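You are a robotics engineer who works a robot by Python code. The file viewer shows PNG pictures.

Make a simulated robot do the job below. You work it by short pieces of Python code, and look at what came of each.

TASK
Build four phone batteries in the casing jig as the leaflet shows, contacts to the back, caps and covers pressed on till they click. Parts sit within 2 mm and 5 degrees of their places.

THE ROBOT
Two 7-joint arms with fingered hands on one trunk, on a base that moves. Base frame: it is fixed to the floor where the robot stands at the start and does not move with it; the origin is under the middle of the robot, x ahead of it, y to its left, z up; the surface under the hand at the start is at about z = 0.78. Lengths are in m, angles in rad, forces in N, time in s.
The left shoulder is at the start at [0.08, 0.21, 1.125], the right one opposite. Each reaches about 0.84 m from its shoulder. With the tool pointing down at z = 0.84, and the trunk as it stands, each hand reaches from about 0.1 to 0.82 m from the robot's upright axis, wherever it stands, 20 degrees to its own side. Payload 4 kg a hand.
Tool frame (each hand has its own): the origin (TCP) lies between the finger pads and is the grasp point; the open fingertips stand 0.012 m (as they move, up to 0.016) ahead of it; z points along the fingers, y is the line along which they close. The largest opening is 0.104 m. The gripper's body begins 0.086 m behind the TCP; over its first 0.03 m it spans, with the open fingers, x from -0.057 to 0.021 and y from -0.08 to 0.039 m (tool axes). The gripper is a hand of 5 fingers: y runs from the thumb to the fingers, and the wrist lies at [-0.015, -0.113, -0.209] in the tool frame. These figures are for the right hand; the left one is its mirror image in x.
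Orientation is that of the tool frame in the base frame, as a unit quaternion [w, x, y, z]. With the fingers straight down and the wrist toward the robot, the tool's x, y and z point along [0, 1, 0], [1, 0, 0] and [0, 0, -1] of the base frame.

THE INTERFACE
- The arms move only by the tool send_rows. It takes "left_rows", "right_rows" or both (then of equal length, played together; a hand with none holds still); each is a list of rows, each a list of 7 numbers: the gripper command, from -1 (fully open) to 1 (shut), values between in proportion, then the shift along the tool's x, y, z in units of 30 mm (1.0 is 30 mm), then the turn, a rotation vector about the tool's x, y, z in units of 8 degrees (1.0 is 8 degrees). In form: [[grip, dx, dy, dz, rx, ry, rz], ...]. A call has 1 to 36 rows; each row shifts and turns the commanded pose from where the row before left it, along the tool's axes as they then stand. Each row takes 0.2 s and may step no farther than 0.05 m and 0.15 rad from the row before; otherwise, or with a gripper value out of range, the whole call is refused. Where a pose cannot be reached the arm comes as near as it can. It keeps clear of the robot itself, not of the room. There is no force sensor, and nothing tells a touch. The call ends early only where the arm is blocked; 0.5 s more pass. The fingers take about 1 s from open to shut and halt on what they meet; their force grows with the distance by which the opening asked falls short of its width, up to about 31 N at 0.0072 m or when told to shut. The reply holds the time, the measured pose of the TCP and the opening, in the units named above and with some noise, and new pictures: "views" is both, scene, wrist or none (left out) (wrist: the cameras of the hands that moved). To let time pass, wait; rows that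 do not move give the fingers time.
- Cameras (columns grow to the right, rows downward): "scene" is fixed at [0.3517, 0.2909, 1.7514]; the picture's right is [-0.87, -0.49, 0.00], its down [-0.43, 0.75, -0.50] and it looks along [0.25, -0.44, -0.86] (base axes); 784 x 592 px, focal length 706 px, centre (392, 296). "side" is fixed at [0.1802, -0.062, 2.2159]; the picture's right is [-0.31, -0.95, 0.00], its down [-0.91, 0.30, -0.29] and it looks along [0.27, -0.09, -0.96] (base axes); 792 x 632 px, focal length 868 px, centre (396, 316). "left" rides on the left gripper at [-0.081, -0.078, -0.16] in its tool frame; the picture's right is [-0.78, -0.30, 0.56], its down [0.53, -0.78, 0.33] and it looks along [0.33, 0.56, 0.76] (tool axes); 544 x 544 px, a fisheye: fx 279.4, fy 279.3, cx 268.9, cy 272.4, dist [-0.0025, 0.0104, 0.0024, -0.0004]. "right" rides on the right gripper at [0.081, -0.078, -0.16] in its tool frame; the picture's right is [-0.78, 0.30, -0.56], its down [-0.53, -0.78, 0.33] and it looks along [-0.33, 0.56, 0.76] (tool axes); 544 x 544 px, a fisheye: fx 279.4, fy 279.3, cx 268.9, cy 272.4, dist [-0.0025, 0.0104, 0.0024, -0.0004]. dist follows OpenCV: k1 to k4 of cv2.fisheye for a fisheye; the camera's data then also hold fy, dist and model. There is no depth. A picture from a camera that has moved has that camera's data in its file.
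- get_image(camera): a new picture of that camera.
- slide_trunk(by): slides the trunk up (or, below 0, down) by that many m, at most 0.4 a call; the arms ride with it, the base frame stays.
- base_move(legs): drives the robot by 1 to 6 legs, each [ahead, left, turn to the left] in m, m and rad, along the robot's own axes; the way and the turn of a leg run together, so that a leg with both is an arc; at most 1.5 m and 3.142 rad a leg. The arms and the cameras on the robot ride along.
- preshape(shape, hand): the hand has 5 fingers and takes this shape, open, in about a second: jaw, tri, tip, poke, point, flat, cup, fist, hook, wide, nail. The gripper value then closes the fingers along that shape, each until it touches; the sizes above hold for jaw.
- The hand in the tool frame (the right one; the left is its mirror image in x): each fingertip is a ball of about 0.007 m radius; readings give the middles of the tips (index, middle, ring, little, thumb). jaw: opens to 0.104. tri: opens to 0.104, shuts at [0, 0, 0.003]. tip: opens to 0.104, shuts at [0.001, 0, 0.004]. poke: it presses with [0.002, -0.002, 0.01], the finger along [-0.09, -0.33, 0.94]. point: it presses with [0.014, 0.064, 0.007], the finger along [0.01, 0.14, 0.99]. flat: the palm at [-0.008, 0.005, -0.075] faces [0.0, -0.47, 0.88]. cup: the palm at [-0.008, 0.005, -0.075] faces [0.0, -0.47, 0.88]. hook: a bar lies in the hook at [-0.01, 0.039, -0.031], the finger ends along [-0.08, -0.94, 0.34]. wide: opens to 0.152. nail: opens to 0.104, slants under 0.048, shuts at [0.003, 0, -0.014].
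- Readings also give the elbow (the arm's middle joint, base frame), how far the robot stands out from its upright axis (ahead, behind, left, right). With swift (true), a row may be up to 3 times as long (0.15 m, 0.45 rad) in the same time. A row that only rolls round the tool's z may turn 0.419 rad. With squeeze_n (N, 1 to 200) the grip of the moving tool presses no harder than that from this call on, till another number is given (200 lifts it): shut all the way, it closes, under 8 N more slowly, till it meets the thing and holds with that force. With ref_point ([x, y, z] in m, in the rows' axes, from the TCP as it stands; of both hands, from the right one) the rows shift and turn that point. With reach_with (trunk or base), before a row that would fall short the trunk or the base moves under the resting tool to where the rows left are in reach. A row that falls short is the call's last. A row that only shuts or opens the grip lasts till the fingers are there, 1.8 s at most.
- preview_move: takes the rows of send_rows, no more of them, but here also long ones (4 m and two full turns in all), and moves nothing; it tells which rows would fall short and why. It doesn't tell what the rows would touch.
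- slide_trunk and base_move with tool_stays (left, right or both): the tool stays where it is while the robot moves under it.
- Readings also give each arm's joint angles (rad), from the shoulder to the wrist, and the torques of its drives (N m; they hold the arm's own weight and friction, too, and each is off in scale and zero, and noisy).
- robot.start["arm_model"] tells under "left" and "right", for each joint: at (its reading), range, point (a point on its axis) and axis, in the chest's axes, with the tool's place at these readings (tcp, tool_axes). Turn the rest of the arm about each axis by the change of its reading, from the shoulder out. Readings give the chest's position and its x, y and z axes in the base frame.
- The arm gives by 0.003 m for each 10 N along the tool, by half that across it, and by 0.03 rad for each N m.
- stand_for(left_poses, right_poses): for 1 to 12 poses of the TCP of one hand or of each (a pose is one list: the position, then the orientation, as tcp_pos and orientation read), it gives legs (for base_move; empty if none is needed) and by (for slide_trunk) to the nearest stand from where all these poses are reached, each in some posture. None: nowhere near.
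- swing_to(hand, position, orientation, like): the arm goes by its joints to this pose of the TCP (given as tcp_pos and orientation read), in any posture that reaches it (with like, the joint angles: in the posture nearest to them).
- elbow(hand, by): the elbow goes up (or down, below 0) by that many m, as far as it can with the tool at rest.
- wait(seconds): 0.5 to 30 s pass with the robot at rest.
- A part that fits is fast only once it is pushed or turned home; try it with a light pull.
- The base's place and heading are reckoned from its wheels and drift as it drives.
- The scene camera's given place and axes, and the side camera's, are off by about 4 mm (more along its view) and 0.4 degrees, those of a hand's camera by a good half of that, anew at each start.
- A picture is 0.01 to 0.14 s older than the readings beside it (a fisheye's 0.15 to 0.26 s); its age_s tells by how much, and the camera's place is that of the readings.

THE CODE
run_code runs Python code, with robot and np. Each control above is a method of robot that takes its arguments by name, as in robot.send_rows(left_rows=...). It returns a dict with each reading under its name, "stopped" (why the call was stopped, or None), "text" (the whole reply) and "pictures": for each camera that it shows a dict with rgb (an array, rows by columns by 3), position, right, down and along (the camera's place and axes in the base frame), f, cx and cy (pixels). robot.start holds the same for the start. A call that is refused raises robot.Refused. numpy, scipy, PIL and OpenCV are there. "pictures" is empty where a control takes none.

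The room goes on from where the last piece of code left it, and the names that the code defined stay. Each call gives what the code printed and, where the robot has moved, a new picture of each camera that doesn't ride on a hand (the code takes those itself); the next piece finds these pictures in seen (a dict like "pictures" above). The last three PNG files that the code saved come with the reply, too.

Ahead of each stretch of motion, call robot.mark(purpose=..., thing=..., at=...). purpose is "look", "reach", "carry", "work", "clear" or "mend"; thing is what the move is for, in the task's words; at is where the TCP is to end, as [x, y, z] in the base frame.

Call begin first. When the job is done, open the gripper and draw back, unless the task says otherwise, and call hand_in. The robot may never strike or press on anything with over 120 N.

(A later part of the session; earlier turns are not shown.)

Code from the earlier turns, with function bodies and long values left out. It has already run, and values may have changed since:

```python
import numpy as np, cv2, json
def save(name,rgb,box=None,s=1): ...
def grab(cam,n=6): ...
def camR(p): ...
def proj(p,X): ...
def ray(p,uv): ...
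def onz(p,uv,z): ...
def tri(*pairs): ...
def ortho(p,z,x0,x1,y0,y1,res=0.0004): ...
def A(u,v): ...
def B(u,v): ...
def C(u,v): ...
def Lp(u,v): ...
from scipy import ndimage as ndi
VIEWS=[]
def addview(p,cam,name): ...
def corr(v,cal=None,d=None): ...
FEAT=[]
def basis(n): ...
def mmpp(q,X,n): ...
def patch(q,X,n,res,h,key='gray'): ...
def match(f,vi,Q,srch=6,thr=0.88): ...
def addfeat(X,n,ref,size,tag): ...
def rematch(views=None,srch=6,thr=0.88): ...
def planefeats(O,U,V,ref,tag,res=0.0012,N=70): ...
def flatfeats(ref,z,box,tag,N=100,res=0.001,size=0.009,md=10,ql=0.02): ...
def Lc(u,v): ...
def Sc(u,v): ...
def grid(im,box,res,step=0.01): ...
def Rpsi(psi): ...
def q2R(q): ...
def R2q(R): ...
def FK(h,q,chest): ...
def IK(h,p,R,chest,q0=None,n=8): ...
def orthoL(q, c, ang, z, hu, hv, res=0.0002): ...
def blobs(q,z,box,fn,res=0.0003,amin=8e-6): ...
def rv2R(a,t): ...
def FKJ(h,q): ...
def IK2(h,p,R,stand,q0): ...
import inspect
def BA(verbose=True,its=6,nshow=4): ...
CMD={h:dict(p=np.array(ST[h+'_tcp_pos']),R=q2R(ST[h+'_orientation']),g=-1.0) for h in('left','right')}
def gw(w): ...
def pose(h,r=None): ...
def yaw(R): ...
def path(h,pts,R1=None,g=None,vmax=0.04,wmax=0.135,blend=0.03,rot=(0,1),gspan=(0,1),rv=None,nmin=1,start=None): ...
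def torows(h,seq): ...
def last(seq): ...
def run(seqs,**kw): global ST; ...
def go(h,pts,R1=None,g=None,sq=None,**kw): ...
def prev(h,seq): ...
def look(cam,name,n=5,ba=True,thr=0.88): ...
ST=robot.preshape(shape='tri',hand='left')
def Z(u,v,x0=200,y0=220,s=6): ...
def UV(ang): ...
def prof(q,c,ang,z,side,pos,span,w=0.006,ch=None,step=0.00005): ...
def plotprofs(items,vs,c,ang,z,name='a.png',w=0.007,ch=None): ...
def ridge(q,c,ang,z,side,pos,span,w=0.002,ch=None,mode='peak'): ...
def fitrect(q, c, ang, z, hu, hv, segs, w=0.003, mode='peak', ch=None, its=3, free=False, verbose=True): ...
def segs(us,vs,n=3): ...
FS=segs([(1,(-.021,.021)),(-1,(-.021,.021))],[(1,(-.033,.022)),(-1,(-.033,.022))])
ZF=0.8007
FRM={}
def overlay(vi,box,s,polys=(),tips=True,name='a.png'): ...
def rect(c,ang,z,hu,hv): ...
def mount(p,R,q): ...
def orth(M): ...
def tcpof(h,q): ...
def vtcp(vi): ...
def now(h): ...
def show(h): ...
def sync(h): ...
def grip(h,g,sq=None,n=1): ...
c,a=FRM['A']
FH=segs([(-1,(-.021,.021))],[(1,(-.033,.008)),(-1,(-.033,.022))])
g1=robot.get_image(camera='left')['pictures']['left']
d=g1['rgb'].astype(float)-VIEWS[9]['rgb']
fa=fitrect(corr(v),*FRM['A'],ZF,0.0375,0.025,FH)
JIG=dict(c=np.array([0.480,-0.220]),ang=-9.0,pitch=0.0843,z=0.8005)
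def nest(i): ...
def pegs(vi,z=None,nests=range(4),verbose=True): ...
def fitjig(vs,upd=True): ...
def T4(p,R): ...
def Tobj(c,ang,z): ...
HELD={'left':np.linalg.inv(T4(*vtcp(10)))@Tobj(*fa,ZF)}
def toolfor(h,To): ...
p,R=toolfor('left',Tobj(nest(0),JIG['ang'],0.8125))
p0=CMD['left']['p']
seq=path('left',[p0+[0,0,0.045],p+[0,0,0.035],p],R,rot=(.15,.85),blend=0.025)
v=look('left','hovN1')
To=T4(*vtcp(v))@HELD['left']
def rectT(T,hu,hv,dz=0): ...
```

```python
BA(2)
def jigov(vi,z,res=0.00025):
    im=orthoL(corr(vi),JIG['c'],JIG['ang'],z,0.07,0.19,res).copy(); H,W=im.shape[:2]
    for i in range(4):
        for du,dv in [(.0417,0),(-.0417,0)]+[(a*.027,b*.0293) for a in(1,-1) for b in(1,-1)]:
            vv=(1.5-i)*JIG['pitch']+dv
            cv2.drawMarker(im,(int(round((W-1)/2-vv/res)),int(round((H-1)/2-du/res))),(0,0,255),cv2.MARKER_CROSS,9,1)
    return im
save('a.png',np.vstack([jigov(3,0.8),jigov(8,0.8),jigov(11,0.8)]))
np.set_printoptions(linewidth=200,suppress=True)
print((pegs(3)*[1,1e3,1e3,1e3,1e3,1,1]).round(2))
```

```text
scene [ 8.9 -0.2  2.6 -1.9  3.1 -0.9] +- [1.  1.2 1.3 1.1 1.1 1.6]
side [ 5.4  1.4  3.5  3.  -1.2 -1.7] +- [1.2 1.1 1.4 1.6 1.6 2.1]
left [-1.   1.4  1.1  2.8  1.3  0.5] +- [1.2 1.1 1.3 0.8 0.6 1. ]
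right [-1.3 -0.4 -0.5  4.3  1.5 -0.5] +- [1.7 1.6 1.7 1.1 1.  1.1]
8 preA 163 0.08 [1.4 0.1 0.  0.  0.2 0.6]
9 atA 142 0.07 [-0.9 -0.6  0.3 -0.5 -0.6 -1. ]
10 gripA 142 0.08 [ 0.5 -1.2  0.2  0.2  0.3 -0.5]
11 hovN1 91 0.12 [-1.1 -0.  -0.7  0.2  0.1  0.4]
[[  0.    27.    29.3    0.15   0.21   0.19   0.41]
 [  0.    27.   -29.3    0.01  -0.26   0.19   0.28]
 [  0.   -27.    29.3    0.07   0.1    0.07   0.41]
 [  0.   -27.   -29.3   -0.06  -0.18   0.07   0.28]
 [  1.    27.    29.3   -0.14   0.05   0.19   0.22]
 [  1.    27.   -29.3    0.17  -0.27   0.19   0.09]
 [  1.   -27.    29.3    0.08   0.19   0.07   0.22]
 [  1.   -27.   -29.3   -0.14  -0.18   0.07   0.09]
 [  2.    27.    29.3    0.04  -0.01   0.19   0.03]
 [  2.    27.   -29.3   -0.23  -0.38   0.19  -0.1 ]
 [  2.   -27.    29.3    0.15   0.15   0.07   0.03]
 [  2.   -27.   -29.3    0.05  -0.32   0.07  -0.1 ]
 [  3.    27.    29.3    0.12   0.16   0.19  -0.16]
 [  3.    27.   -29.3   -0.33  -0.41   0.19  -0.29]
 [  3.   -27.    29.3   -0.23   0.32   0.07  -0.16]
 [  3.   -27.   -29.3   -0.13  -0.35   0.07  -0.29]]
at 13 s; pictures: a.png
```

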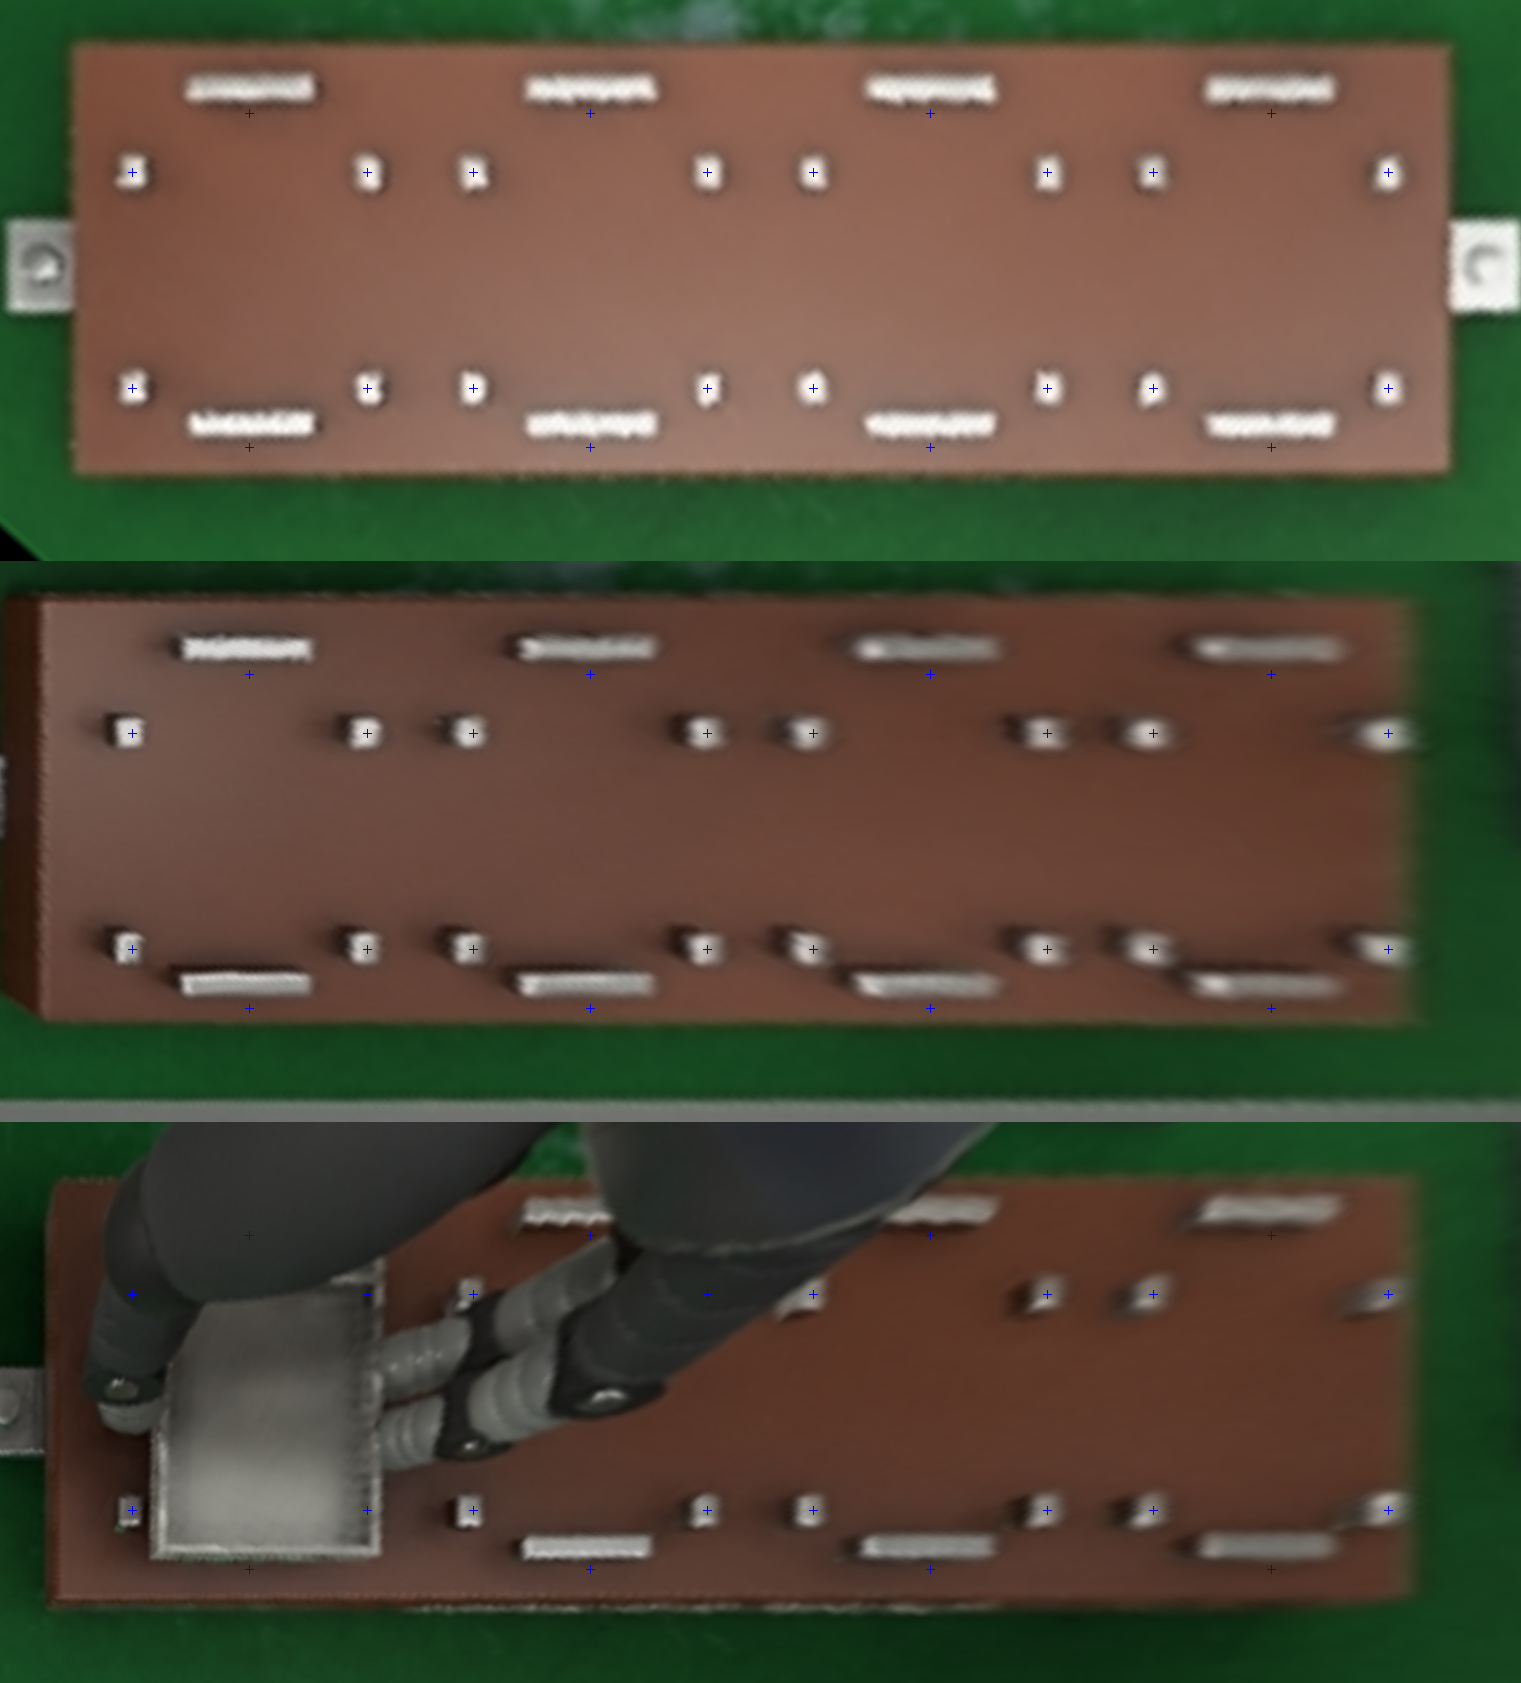

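```python
JIG['c']=JIG['c']+0.006*UV(JIG['ang'])[0][:2]; JIG['z']=0.7993
def pegs(vi,z=None,nests=range(4)):
    q=corr(vi); z=z or JIG['z']; U,V=UV(JIG['ang']); out=[]
    for i in nests:
        for du,dv,hu,hv in [(.042,0,.003,.018),(-.042,0,.003,.018)]+[(a,b*.0295,.005,.005) for a in(.021,-.033) for b in(1,-1)]:
            c=nest(i)+du*U[:2]+dv*V[:2]; uv=proj(q,np.r_[c,z]); d=np.r_[c,z]-q['position']
            if uv.min()<8 or uv[0]>q['rgb'].shape[1]-8 or uv[1]>q['rgb'].shape[0]-8 or np.hypot(*d[:2])/-d[2]>1.2: continue
            im=orthoL(q,c,JIG['ang'],z,hu+.003,hv+.003).astype(float); b=im[...,2]
            bd=np.r_[im[0],im[-1],im[:,0],im[:,-1]]
            if np.mean(bd[:,0]>bd[:,2]*1.15)<0.9: continue
            bg=np.median(bd[:,2])
            if b.max()-bg<50: continue
            w=np.clip((b-bg)/(np.percentile(b,97)-bg)-.35,0,.3); r_,c_=ndi.center_of_mass(w)
            o=np.array([((b.shape[0]-1)/2-r_),((b.shape[1]-1)/2-c_)])*0.0002
            out.append((i,du,dv,*o,d@U/-d[2],d@V/-d[2]))
    return np.array(out)
def fitjig(vs):
    for it in range(2):
        O=[pegs(v) for v in vs]; A_=[];b=[];id_=[]
        for v,o in zip(vs,O):
            for i,du,dv,ou,ov,ku,kv in o:
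                vv=(1.5-i)*JIG['pitch']+dv
                A_.append([1,0,-vv,0,ku,np.sign(du)*(dv==0),(du>0)*(dv!=0),(du<0)*(dv!=0),0]); b.append(ou); id_.append(v)
                A_.append([0,1,du,1.5-i,kv,0,0,0,np.sign(dv)]); b.append(ov); id_.append(v)
        A_=np.array(A_,float);b=np.array(b);id_=np.array(id_);ww=np.ones(len(b))
        for k in range(8):
            x=np.linalg.lstsq(A_*ww[:,None],b*ww,rcond=None)[0]; e=b-A_@x; ww=1/np.sqrt(1+(e/0.0003)**2)
        U,V=UV(JIG['ang']); JIG['c']=JIG['c']+x[0]*U[:2]+x[1]*V[:2]; JIG['ang']+=np.degrees(x[2]); JIG['pitch']+=x[3]; JIG['z']+=x[4]
    print(JIG,'dims',(x[5:]*1e3).round(2))
    for v in vs:
        ee=e[id_==v].reshape(-1,2)*1e3
        if len(ee): print(v,len(ee),np.median(ee,0).round(2),ee.std(0).round(2))
fitjig([0,1,2,3,4,5,6,7,8,11]); print([nest(i).round(4) for i in range(4)])
To=T4(*vtcp(11))@np.linalg.inv(T4(*vtcp(10)))@Tobj(*fitrect(corr(10),*fa,ZF,0.0375,0.025,FH),ZF); print(To.round(4))
FH=segs([(-1,(-.021,.021))],[(1,(-.033,-.005)),(-1,(-.033,.022))])
fh=fitrect(corr(11),To[:2,3],-9.1,To[2,3],0.0375,0.025,FH)
plotprofs([('u',-.042,(-.012,.012)),('v',.0555,(-.035,-.031)),('v',.1145,(-.035,-.031))],[11,8,3],nest(1),JIG['ang'],0.8,'b.png')
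save('a.png',orthoL(corr(11),nest(0)-0.03*UV(JIG['ang'])[0][:2]-0.035*UV(JIG['ang'])[1][:2],JIG['ang'],0.8,0.03,0.085,0.00012))
```

```text
{'c': array([ 0.47999612, -0.22280226]), 'ang': np.float64(-9.124149467198952), 'pitch': np.float64(0.0850877999072247), 'z': np.float64(0.7993004698687183)} dims [-0.02 -0.06 -0.03  0.04]
0 13 [ 0.12 -0.01] [0.12 0.2 ]
1 22 [0.04 0.03] [0.11 0.1 ]
2 9 [-0.04  0.  ] [0.06 0.14]
3 24 [ 0.   -0.09] [0.12 0.18]
4 13 [0.07 0.05] [0.19 0.21]
5 18 [0.01 0.06] [0.18 0.3 ]
6 11 [-0.13 -0.06] [0.12 0.29]
7 7 [-0.13  0.06] [0.09 0.1 ]
8 5 [0.11 0.31] [0.07 0.34]
11 3 [-0.11  0.13] [0.11 0.1 ]
[array([ 0.5002, -0.0968]), array([ 0.4867, -0.1808]), array([ 0.4732, -0.2648]), array([ 0.4598, -0.3488])]
fit [0.6855 0.0282] 6.69 h 37.5 25.0 res [-0.1  0.   0.1  0.  -0.1 -1.1 -0.   0.2  0.1]
[[ 0.9872  0.1593  0.0001  0.492 ]
 [-0.1593  0.9872  0.0011 -0.0953]
 [ 0.0001 -0.0011  1.      0.8113]
 [ 0.      0.      0.      1.    ]]
fit [ 0.492  -0.0948] -9.43 h 37.5 25.0 res [-0.   0.   0.  -0.1 -0.1 -0.   0.1  0.3 -0. ]
at 13 s; pictures: b.png, a.png
```

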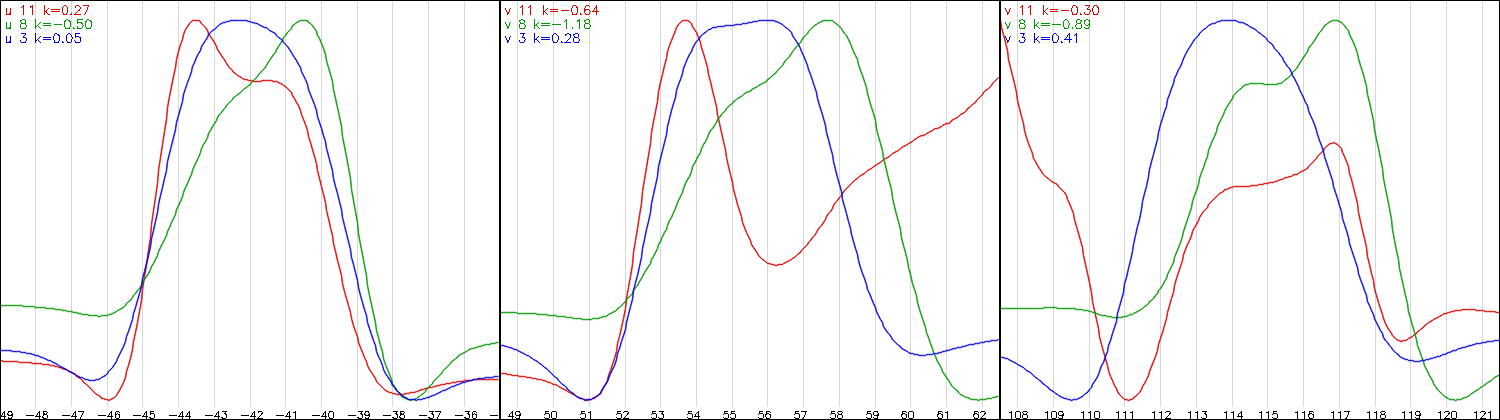

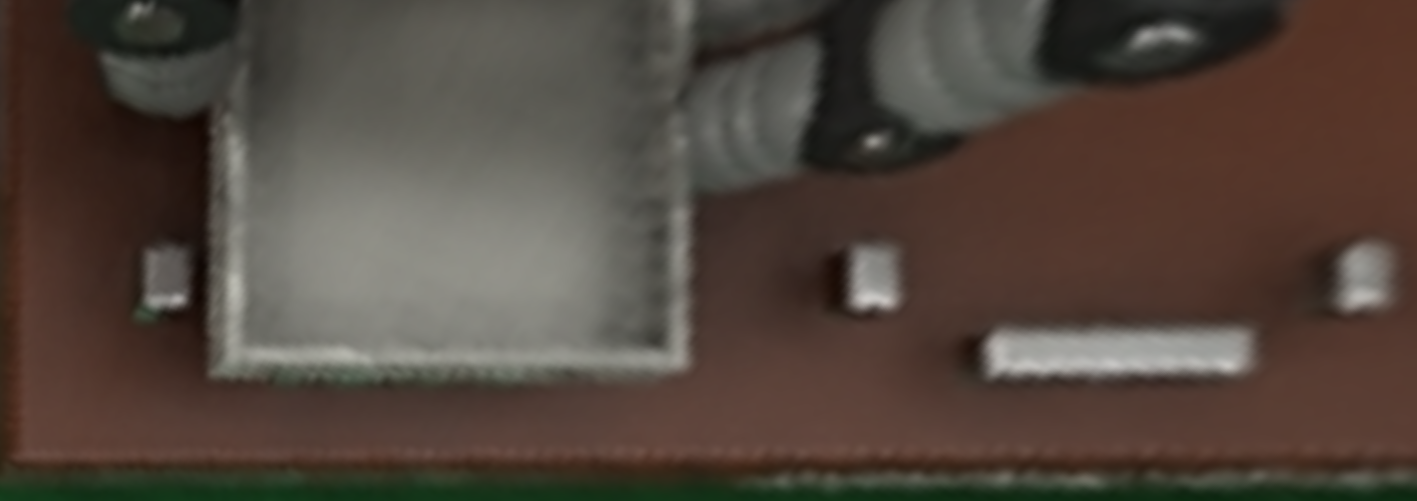

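```python
def fitmv(vsegs,c,ang,z,hu,hv,w=0.003,mode='peak',ch=None,its=3,freez=True,free=False,verbose=True):
    c=np.array(c[:2],float)
    for it in range(its):
        Am=[];b=[];id_=[];w0=[]; U,V=UV(ang)
        for vi,sgs in vsegs:
            q=corr(vi)
            for sg_ in sgs:
                side,sg,span=sg_[:3]
                pos=sg*(hu if side=='u' else hv); md=mode if mode=='peak' else ('down' if (sg>0)==(mode=='bright') else 'up')
                if len(sg_)>3: pos,md=sg_[3:5]
                s,ok,_=ridge(q,c,ang,z,side,pos,span,w if it==0 else min(w,0.0018),ch,md); t=np.mean(span)
                if not ok: continue
                X=np.r_[c,z]+(pos*U+t*V if side=='u' else pos*V+t*U); d=X-q['position']
                Am.append(([1,0,-t,d@U/-d[2],sg,0] if side=='u' else [0,1,t,d@V/-d[2],0,sg])); b.append(s-pos); id_.append(vi)
                w0.append(min(1,np.sqrt(0.0009/mmpp(q,X,np.array([0,0,1.]))[0])))
        Am=np.array(Am,float);b=np.array(b);w0=np.array(w0)
        if not free: Am[:,4:]=0
        if not freez: Am[:,3]=0
        ww=w0.copy()
        for k in range(8):
            x=np.linalg.lstsq(Am*ww[:,None],b*ww,rcond=1e-6)[0]; e=b-Am@x; ww=w0/np.sqrt(1+(e/0.00025)**2)
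        c=c+x[0]*U[:2]+x[1]*V[:2]; ang+=np.degrees(x[2]); z+=x[3]; hu+=x[4]; hv+=x[5]
    if verbose: print('fit',c.round(4),round(ang,2),'z',round(z,4),'h',round(hu*1e3,2),round(hv*1e3,2),'n',len(e),'mad',np.median(np.abs(e)*1e3).round(2),'out',(np.abs(e)>.0005).sum())
    return c,ang,z
for k,vs in [('A',(8,4,6,3)),('B',(8,4,6,3)),('C',(4,3,2)),('D',(8,4,3))]:
    r_=fitmv([(i,FS) for i in vs],*FRM[k],ZF,0.0375,0.025); FRM[k]=r_[:2]
redch=lambda im: im[...,0]-im[...,1]
JS=lambda us,vs:segs(us,vs,4)
fitmv([(3,JS([(1,(-.16,.16))],[(1,(-.05,-.02)),(-1,(-.05,-.02))])),(8,JS([(-1,(-.1,.16))],[])),(11,JS([(1,(-.16,-.08))],[])),(0,JS([(1,(-.16,-.02))],[(-1,(.02,.05))])),(4,JS([(1,(.12,.16))],[])),(6,JS([],[(1,(.02,.05))])),(7,JS([(1,(-.16,-.1))],[]))],JIG['c'],JIG['ang'],0.795,0.054,0.172,mode='bright',ch=redch,free=True)
for t in ('jig','parts','cov'):
    print(t,np.sort([round(f['X'][2],4) for f in FEAT if f['tag']==t and len(f['obs'])>=4]))
```

```text
fit [0.6857 0.0282] 5.82 z 0.7992 h 37.5 25.0 n 48 mad 0.15 out 7
fit [0.7067 0.1059] -18.59 z 0.7994 h 37.5 25.0 n 48 mad 0.15 out 8
fit [0.7814 0.0054] -11.11 z 0.8006 h 37.5 25.0 n 35 mad 0.14 out 14
fit [0.804  0.0809] 151.68 z 0.7995 h 37.5 25.0 n 36 mad 0.09 out 5
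fit [ 0.4801 -0.223 ] -9.1 z 0.7928 h 55.64 175.59 n 40 mad 0.14 out 5
jig [0.7797 0.7814 0.7821 0.7823 0.7824 0.7826 0.7834 0.7853 0.7874 0.7918 0.7934 0.7952 0.7953 0.7988 0.799  0.799  0.7991 0.7992 0.7992 0.7992 0.7993 0.7993 0.7993 0.7993 0.7994 0.7994 0.7994 0.7994
 0.7995 0.7995 0.7995 0.7995 0.7996 0.7996 0.7996 0.7996 0.7996 0.7996 0.7996 0.7997 0.7997 0.7998 0.8001 0.8002 0.8004]
parts [0.779  0.7835 0.7838 0.7847 0.7855 0.7893 0.7894 0.7894 0.7896 0.7934 0.7936 0.7937 0.7938 0.7939 0.794  0.7941 0.7941 0.7942 0.7942 0.7943 0.7943 0.7943 0.7944 0.7944 0.7945 0.7946 0.7951 0.7953
 0.7954 0.7956 0.7958 0.796  0.796  0.7962 0.7962 0.7962 0.7963 0.7967 0.7969 0.7971 0.7973 0.7977 0.798  0.798  0.7981 0.7981 0.7982 0.7983 0.7985 0.7985 0.7986 0.7988]
cov [0.7849 0.7938 0.7938 0.7941 0.7941 0.7941 0.7942 0.7942 0.7944 0.7944 0.7944 0.7944 0.7944 0.7944 0.7945 0.7945 0.7946 0.7947 0.7947 0.7948 0.7948 0.7948 0.7949 0.7949 0.7949 0.7949 0.795  0.795
 0.7951 0.7952]
at 13 s; pictures: none, as the robot has not moved
```

```python
ZF=0.7994
def hold(h,vi,c,ang,z): HELD[h]=np.linalg.inv(T4(*vtcp(vi)))@Tobj(c,ang,z)
def objat(h,vi): return T4(*vtcp(vi))@HELD[h]
def hd(T): return np.degrees(np.arctan2(T[1,0],T[0,0]))
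def refit(h,vi,sg,hu,hv,**kw):
    To=objat(h,vi); c,a,z=fitmv([(vi,sg)],To[:2,3],hd(To),To[2,3],hu,hv,freez=False,**kw)
    T2=To.copy(); T2[:3,:3]=rv2R([0,0,1],np.radians(a-hd(To)))@To[:3,:3]; T2[:2,3]=c
    print('  shift in hand mm',((c-To[:2,3])*1e3).round(2),'deg',round(a-hd(To),2))
    HELD[h]=np.linalg.inv(T4(*vtcp(vi)))@T2; return T2
def syncv(h,vi): CMD[h]['p'],CMD[h]['R']=vtcp(vi)
def offs(T,c,ang):
    U,V=UV(ang); d=T[:2,3]-c[:2]; print('  off u,v mm',round(d@U[:2]*1e3,2),round(d@V[:2]*1e3,2),'deg',round((hd(T)-ang+180)%360-180,2),'z',T[2,3].round(4),'tilt',np.degrees(T[:2,2]).round(2))
hold('left',10,*fitmv([(10,FH)],*fa,ZF,.0375,.025,freez=False)); print(HELD['left'][:3,3])
T=refit('left',11,FH,.0375,.025); offs(T,nest(0),JIG['ang'])
syncv('left',11); p,R=toolfor('left',Tobj(nest(0),JIG['ang'],0.8085))
seq=path('left',[p],R,vmax=0.006); seq.append(seq[-1]); run({'left':seq})
v=look('left','hovN1b'); T=refit('left',v,FH,.0375,.025); offs(T,nest(0),JIG['ang']); print(vtcp(v)[0],CMD['left']['p'])
overlay(v,(220,200,410,410),7,[rectT(T,.0383,.0258)],tips=False)
```

```text
fit [0.6859 0.0276] 6.36 z 0.7994 h 37.5 25.0 n 9 mad 0.02 out 0
[-0.00012479  0.00093919  0.00245455]
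fit [ 0.4923 -0.0955] -9.61 z 0.81 h 37.5 25.0 n 9 mad 0.03 out 0
  shift in hand mm [0.05 0.5 ] deg -0.12
  off u,v mm -8.06 -0.02 deg -0.48 z 0.81 tilt [0.   0.06]
left t 13.5 p [ 0.5021 -0.0954  0.8131] yaw -99.57 err mm [1.6 1.  2.1] deg [-0.15  0.14 -0.03] w 0.0477 stop None
12 hovN1b 92 0.12 [-0.1 -0.7  1.1  0.6 -0.6  1. ]
fit [ 0.5017 -0.097 ] -9.13 z 0.8098 h 37.5 25.0 n 9 mad 0.02 out 0
  shift in hand mm [ 0.27 -0.52] deg 0.06
  off u,v mm 1.46 -0.03 deg -0.01 z 0.8098 tilt [0.07 0.15]
[ 0.50164657 -0.09612434  0.81227193] [ 0.50047618 -0.09638921  0.81095804]
at 14 s; pictures: scene, side, a.png
```

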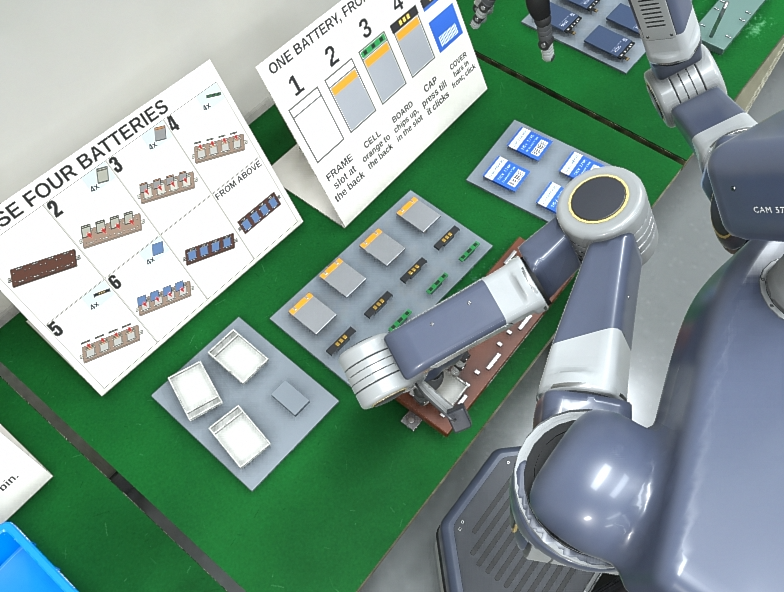

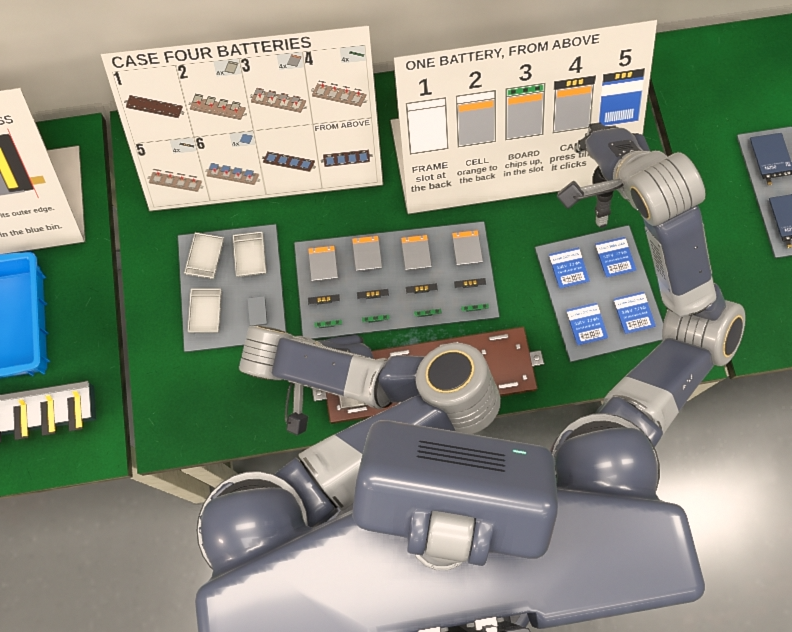

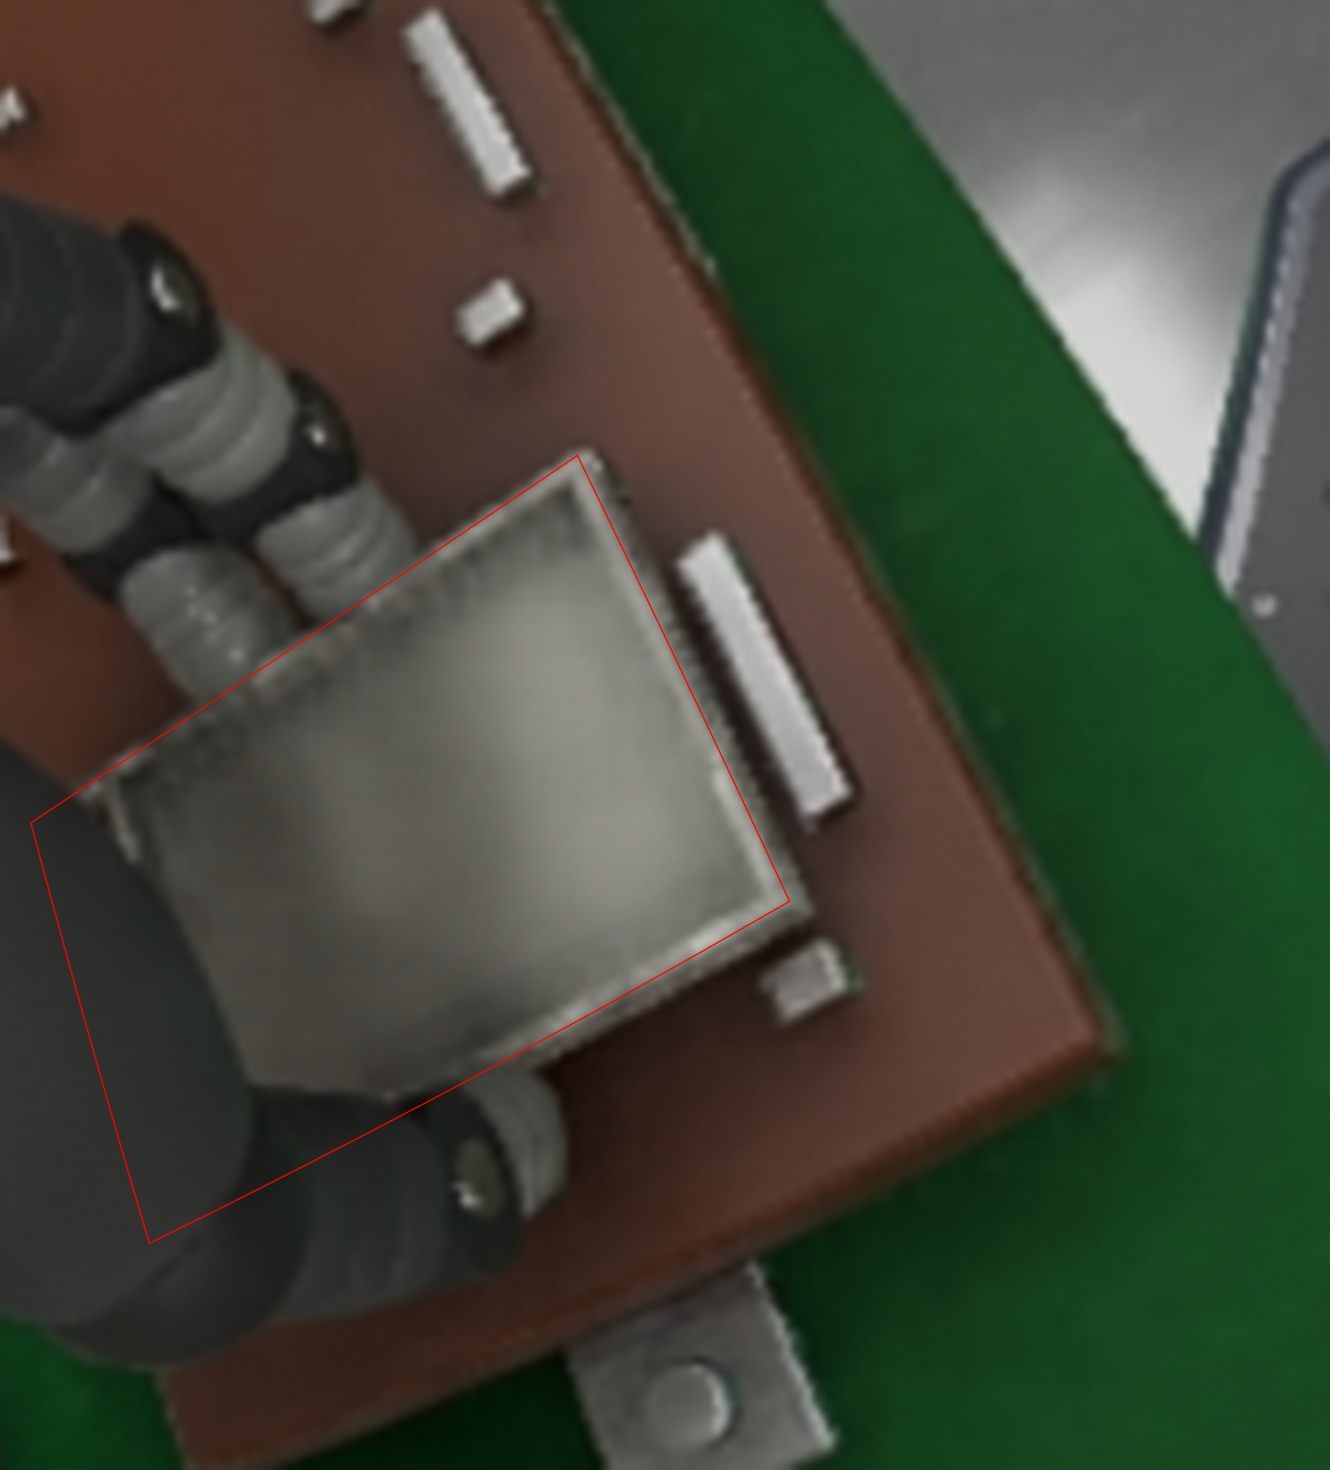

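```python
syncv('left',v); p,R=toolfor('left',Tobj(nest(0),JIG['ang'],0.8032))
p0=CMD['left']['p']; pm=np.r_[p[:2],p0[2]-0.0015]
run({'left':[(pm,R,1.0),((pm+p)/2,R,1.0),(p,R,1.0),(p,R,1.0)]})
v=look('left','inN1'); T=refit('left',v,FH,.0375,.025); offs(T,nest(0),JIG['ang']); print(vtcp(v)[0],CMD['left']['p'])
overlay(v,(220,200,410,410),7,[rectT(T,.0383,.0258)],tips=False)
```

```text
left t 14.5 p [ 0.4994 -0.0966  0.8081] yaw -99.64 err mm [-0.8 -0.7  2.5] deg [-0.09 -0.39 -0.04] w 0.0474 stop None
13 inN1 89 0.12 [ 2.7  1.3 -4.  -0.4  1.3  0.3]
fit [ 0.4996 -0.0964] -9.28 z 0.8051 h 37.5 25.0 n 8 mad 0.1 out 0
  shift in hand mm [-0.48  0.79] deg -0.18
  off u,v mm -0.73 0.27 deg -0.15 z 0.8051 tilt [-0.13  0.2 ]
[ 0.4999965  -0.09627362  0.80759043] [ 0.50020557 -0.09587212  0.80565909]
at 14 s; pictures: scene, side, a.png
```

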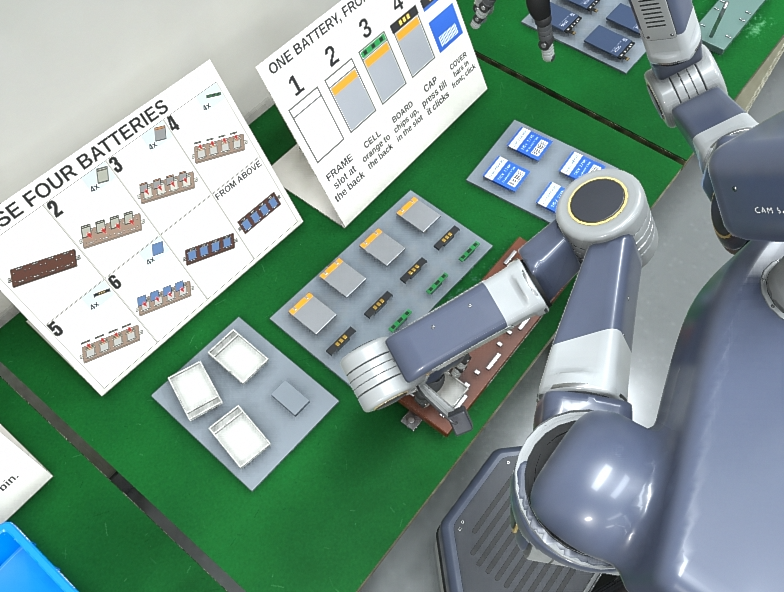

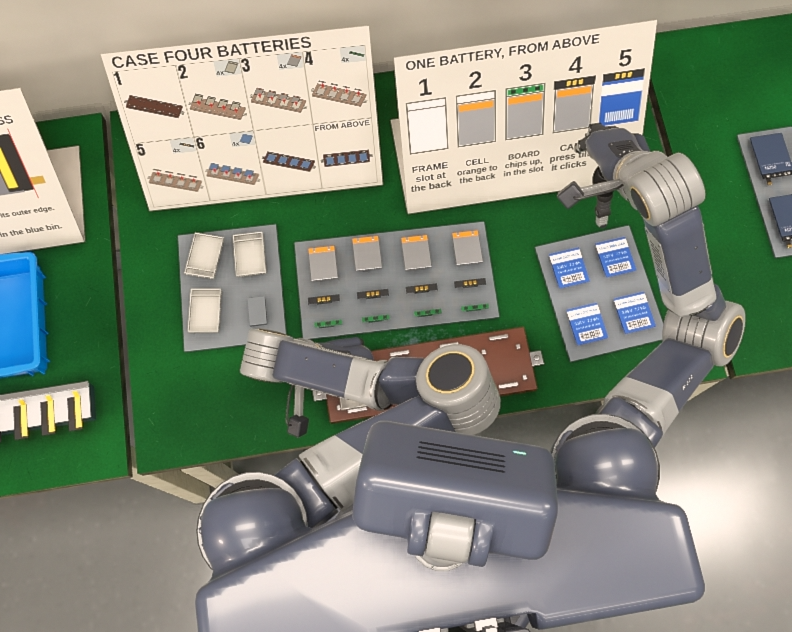

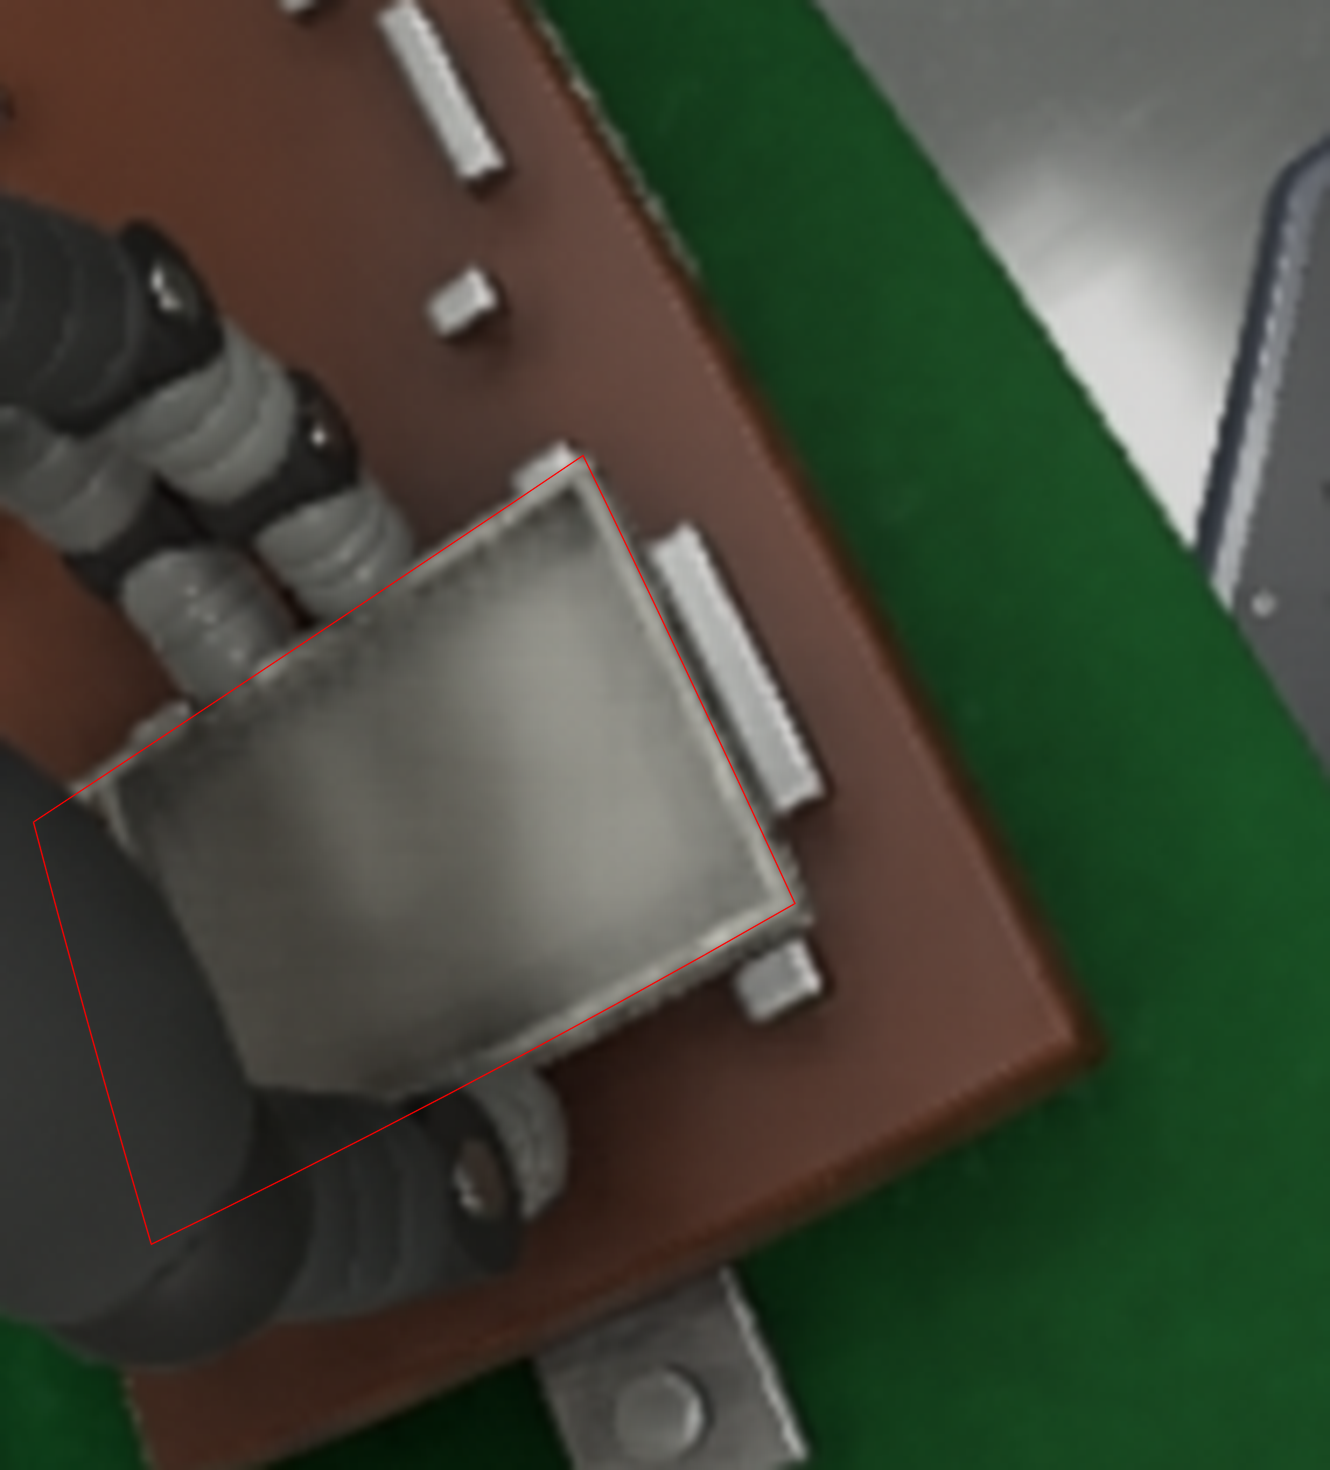

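```python
print(ST['text'])
print(VIEWS[13]['position'],robot.get_image(camera='left')['pictures']['left']['position'])
plotprofs([('u',-.040,(-.012,.012)),('v',.028,(-.035,-.031)),('v',-.028,(-.035,-.031)),('u',-.040,(-.024,-.018)),('v',.028,(-.025,-.015)),('v',-.028,(-.028,-.02))],[13,12,3],nest(0),JIG['ang'],0.7995,'b.png')
save('a.png',orthoL(corr(13),nest(0)-0.01*UV(JIG['ang'])[0][:2],JIG['ang'],0.7995,0.045,0.05,0.0001))
```

```text
time: 14.5
left_tcp_pos: [0.498, -0.0959, 0.8088]
left_orientation: [-0.001, 0.996, -0.084, 0.0]
left_gripper_width: 0.0474
left_shape: tri
left_fingertips: [[-0.0092, 0.0312, 0.0035], [0.0084, 0.0305, 0.003], [0.0247, -0.0034, -0.066], [0.0368, -0.0053, -0.0709], [0.0001, -0.0316, 0.0029]]
left_joint angles: [-1.073, 1.599, 2.056, 2.075, -1.042, -1.705, -2.677]
left_joint torques: [-0.77, 9.21, -1.91, -1.4, 0.08, -0.08, -0.02]
left_elbow: [0.3736, -0.2092, 1.1402]
right_tcp_pos: [0.6113, -0.5031, 1.082]
right_orientation: [-0.001, 0.761, 0.649, 0.001]
right_gripper_width: 0.1034
right_shape: jaw
right_fingertips: [[0.0053, 0.0578, 0.0029], [-0.0121, 0.0588, 0.0038], [-0.0271, 0.0589, -0.0008], [-0.0431, 0.0572, -0.0188], [-0.0003, -0.059, 0.0016]]
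right_joint angles: [0.85, 1.328, -0.55, 1.731, 0.963, -2.016, 0.346]
right_joint torques: [-0.19, 11.61, 3.64, 1.05, -0.35, 0.92, -0.04]
right_elbow: [0.3675, -0.5819, 1.0318]
left joints allow a turn about the tool's z of: [0.698, -0.349]
trunk travel left (down, up): [-0.5, 0.34]
robot x, y, heading: [0.1775, -0.1171, -0.157]
stands out: [0.564, 0.27, 0.296, 0.507]
chest position: [0.179, -0.118, 1.1223]
chest axes: [[0.9878, -0.1557, -0.0017], [0.1557, 0.9878, 0.0013], [0.0015, -0.0015, 1.0]]
[ 0.4317 -0.0071  0.9682] [ 0.4317 -0.0071  0.9682]
at 14 s; pictures: b.png, a.png
```

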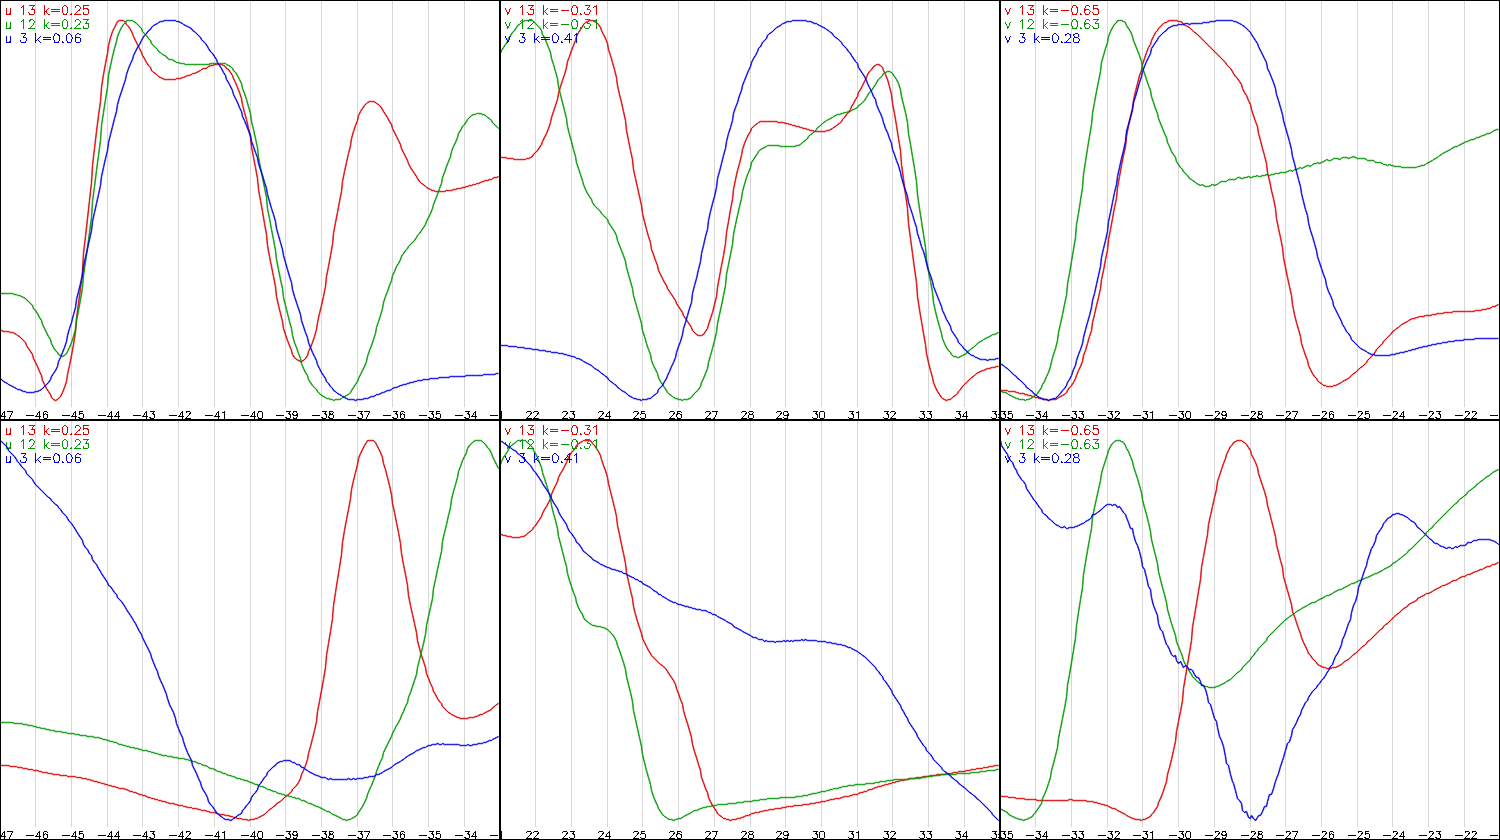

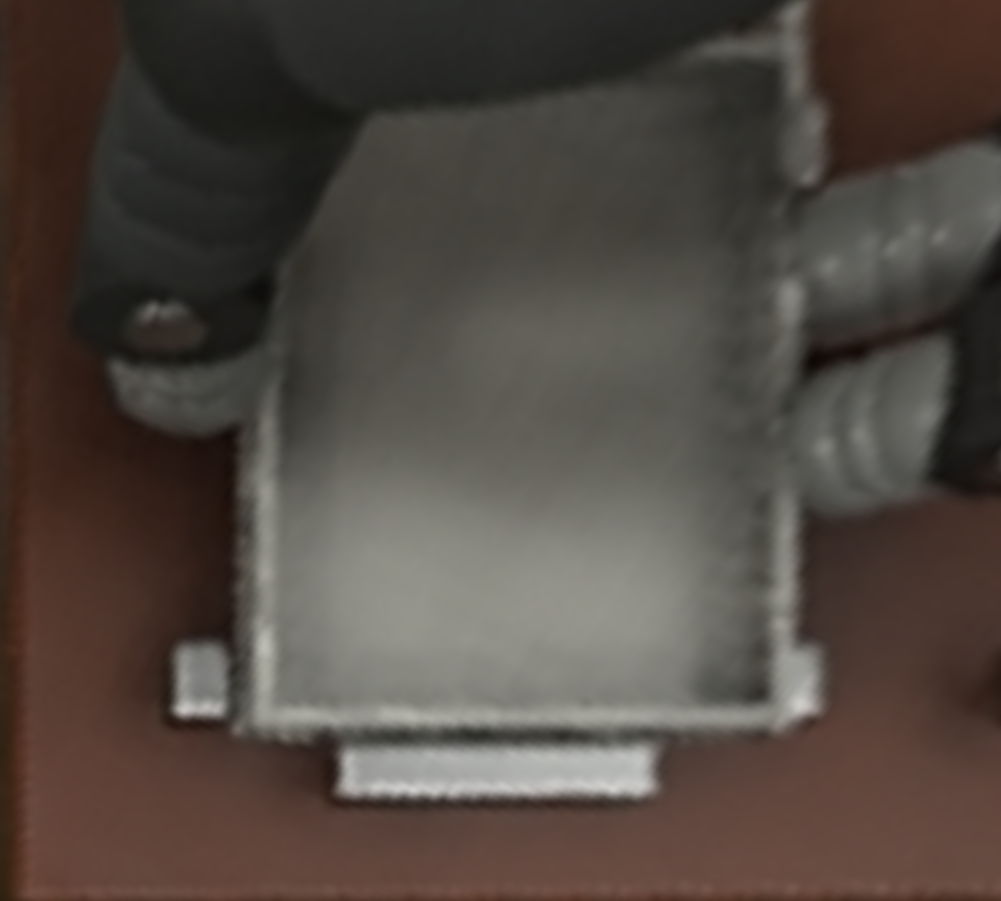

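```python
p=CMD['left']['p']+[0.0004,0,-0.001]; R=CMD['left']['R']
run({'left':[(p,R,1.0),(p,R,gw(0.060)),(p,R,gw(0.064))]})
robot.mark(purpose="clear",thing="first frame",at=[0.52,-0.07,0.90])
go('left',[p+[0,0,0.04],(0.52,-0.07,0.90)],g=gw(0.066))
v=look('left','aftN1'); print(ST['chest position'],ST['left_joint angles'])
r_=fitmv([(v,FS)],nest(0),JIG['ang'],0.8015,.0375,.025,freez=False,free=True); offs(Tobj(*r_),nest(0),JIG['ang'])
save('a.png',VIEWS[v]['rgb'],(220,200,460,440),5)
```

```text
left t 16.3 p [ 0.4996 -0.0948  0.8079] yaw -99.55 err mm [-1.   1.1  3.2] deg [-0.34 -0.36  0.04] w 0.0666 stop None
left t 17.6 p [ 0.5193 -0.0719  0.9002] yaw -99.63 err mm [-0.7 -1.9  0.2] deg [ 0.19 -0.36 -0.04] w 0.0647 stop None
14 aftN1 117 0.12 [ 0.8 -2.9  1.2  1.6 -0.2 -0.2]
[0.1803, -0.1184, 1.1241] [-1.035, 1.696, 1.696, 2.108, -1.299, -1.958, -2.611]
fit [ 0.5002 -0.0967] -8.95 z 0.8015 h 37.36 25.01 n 12 mad 0.04 out 0
  off u,v mm -0.07 0.12 deg 0.18 z 0.8015 tilt [0. 0.]
at 18 s; pictures: scene, side, a.png
```

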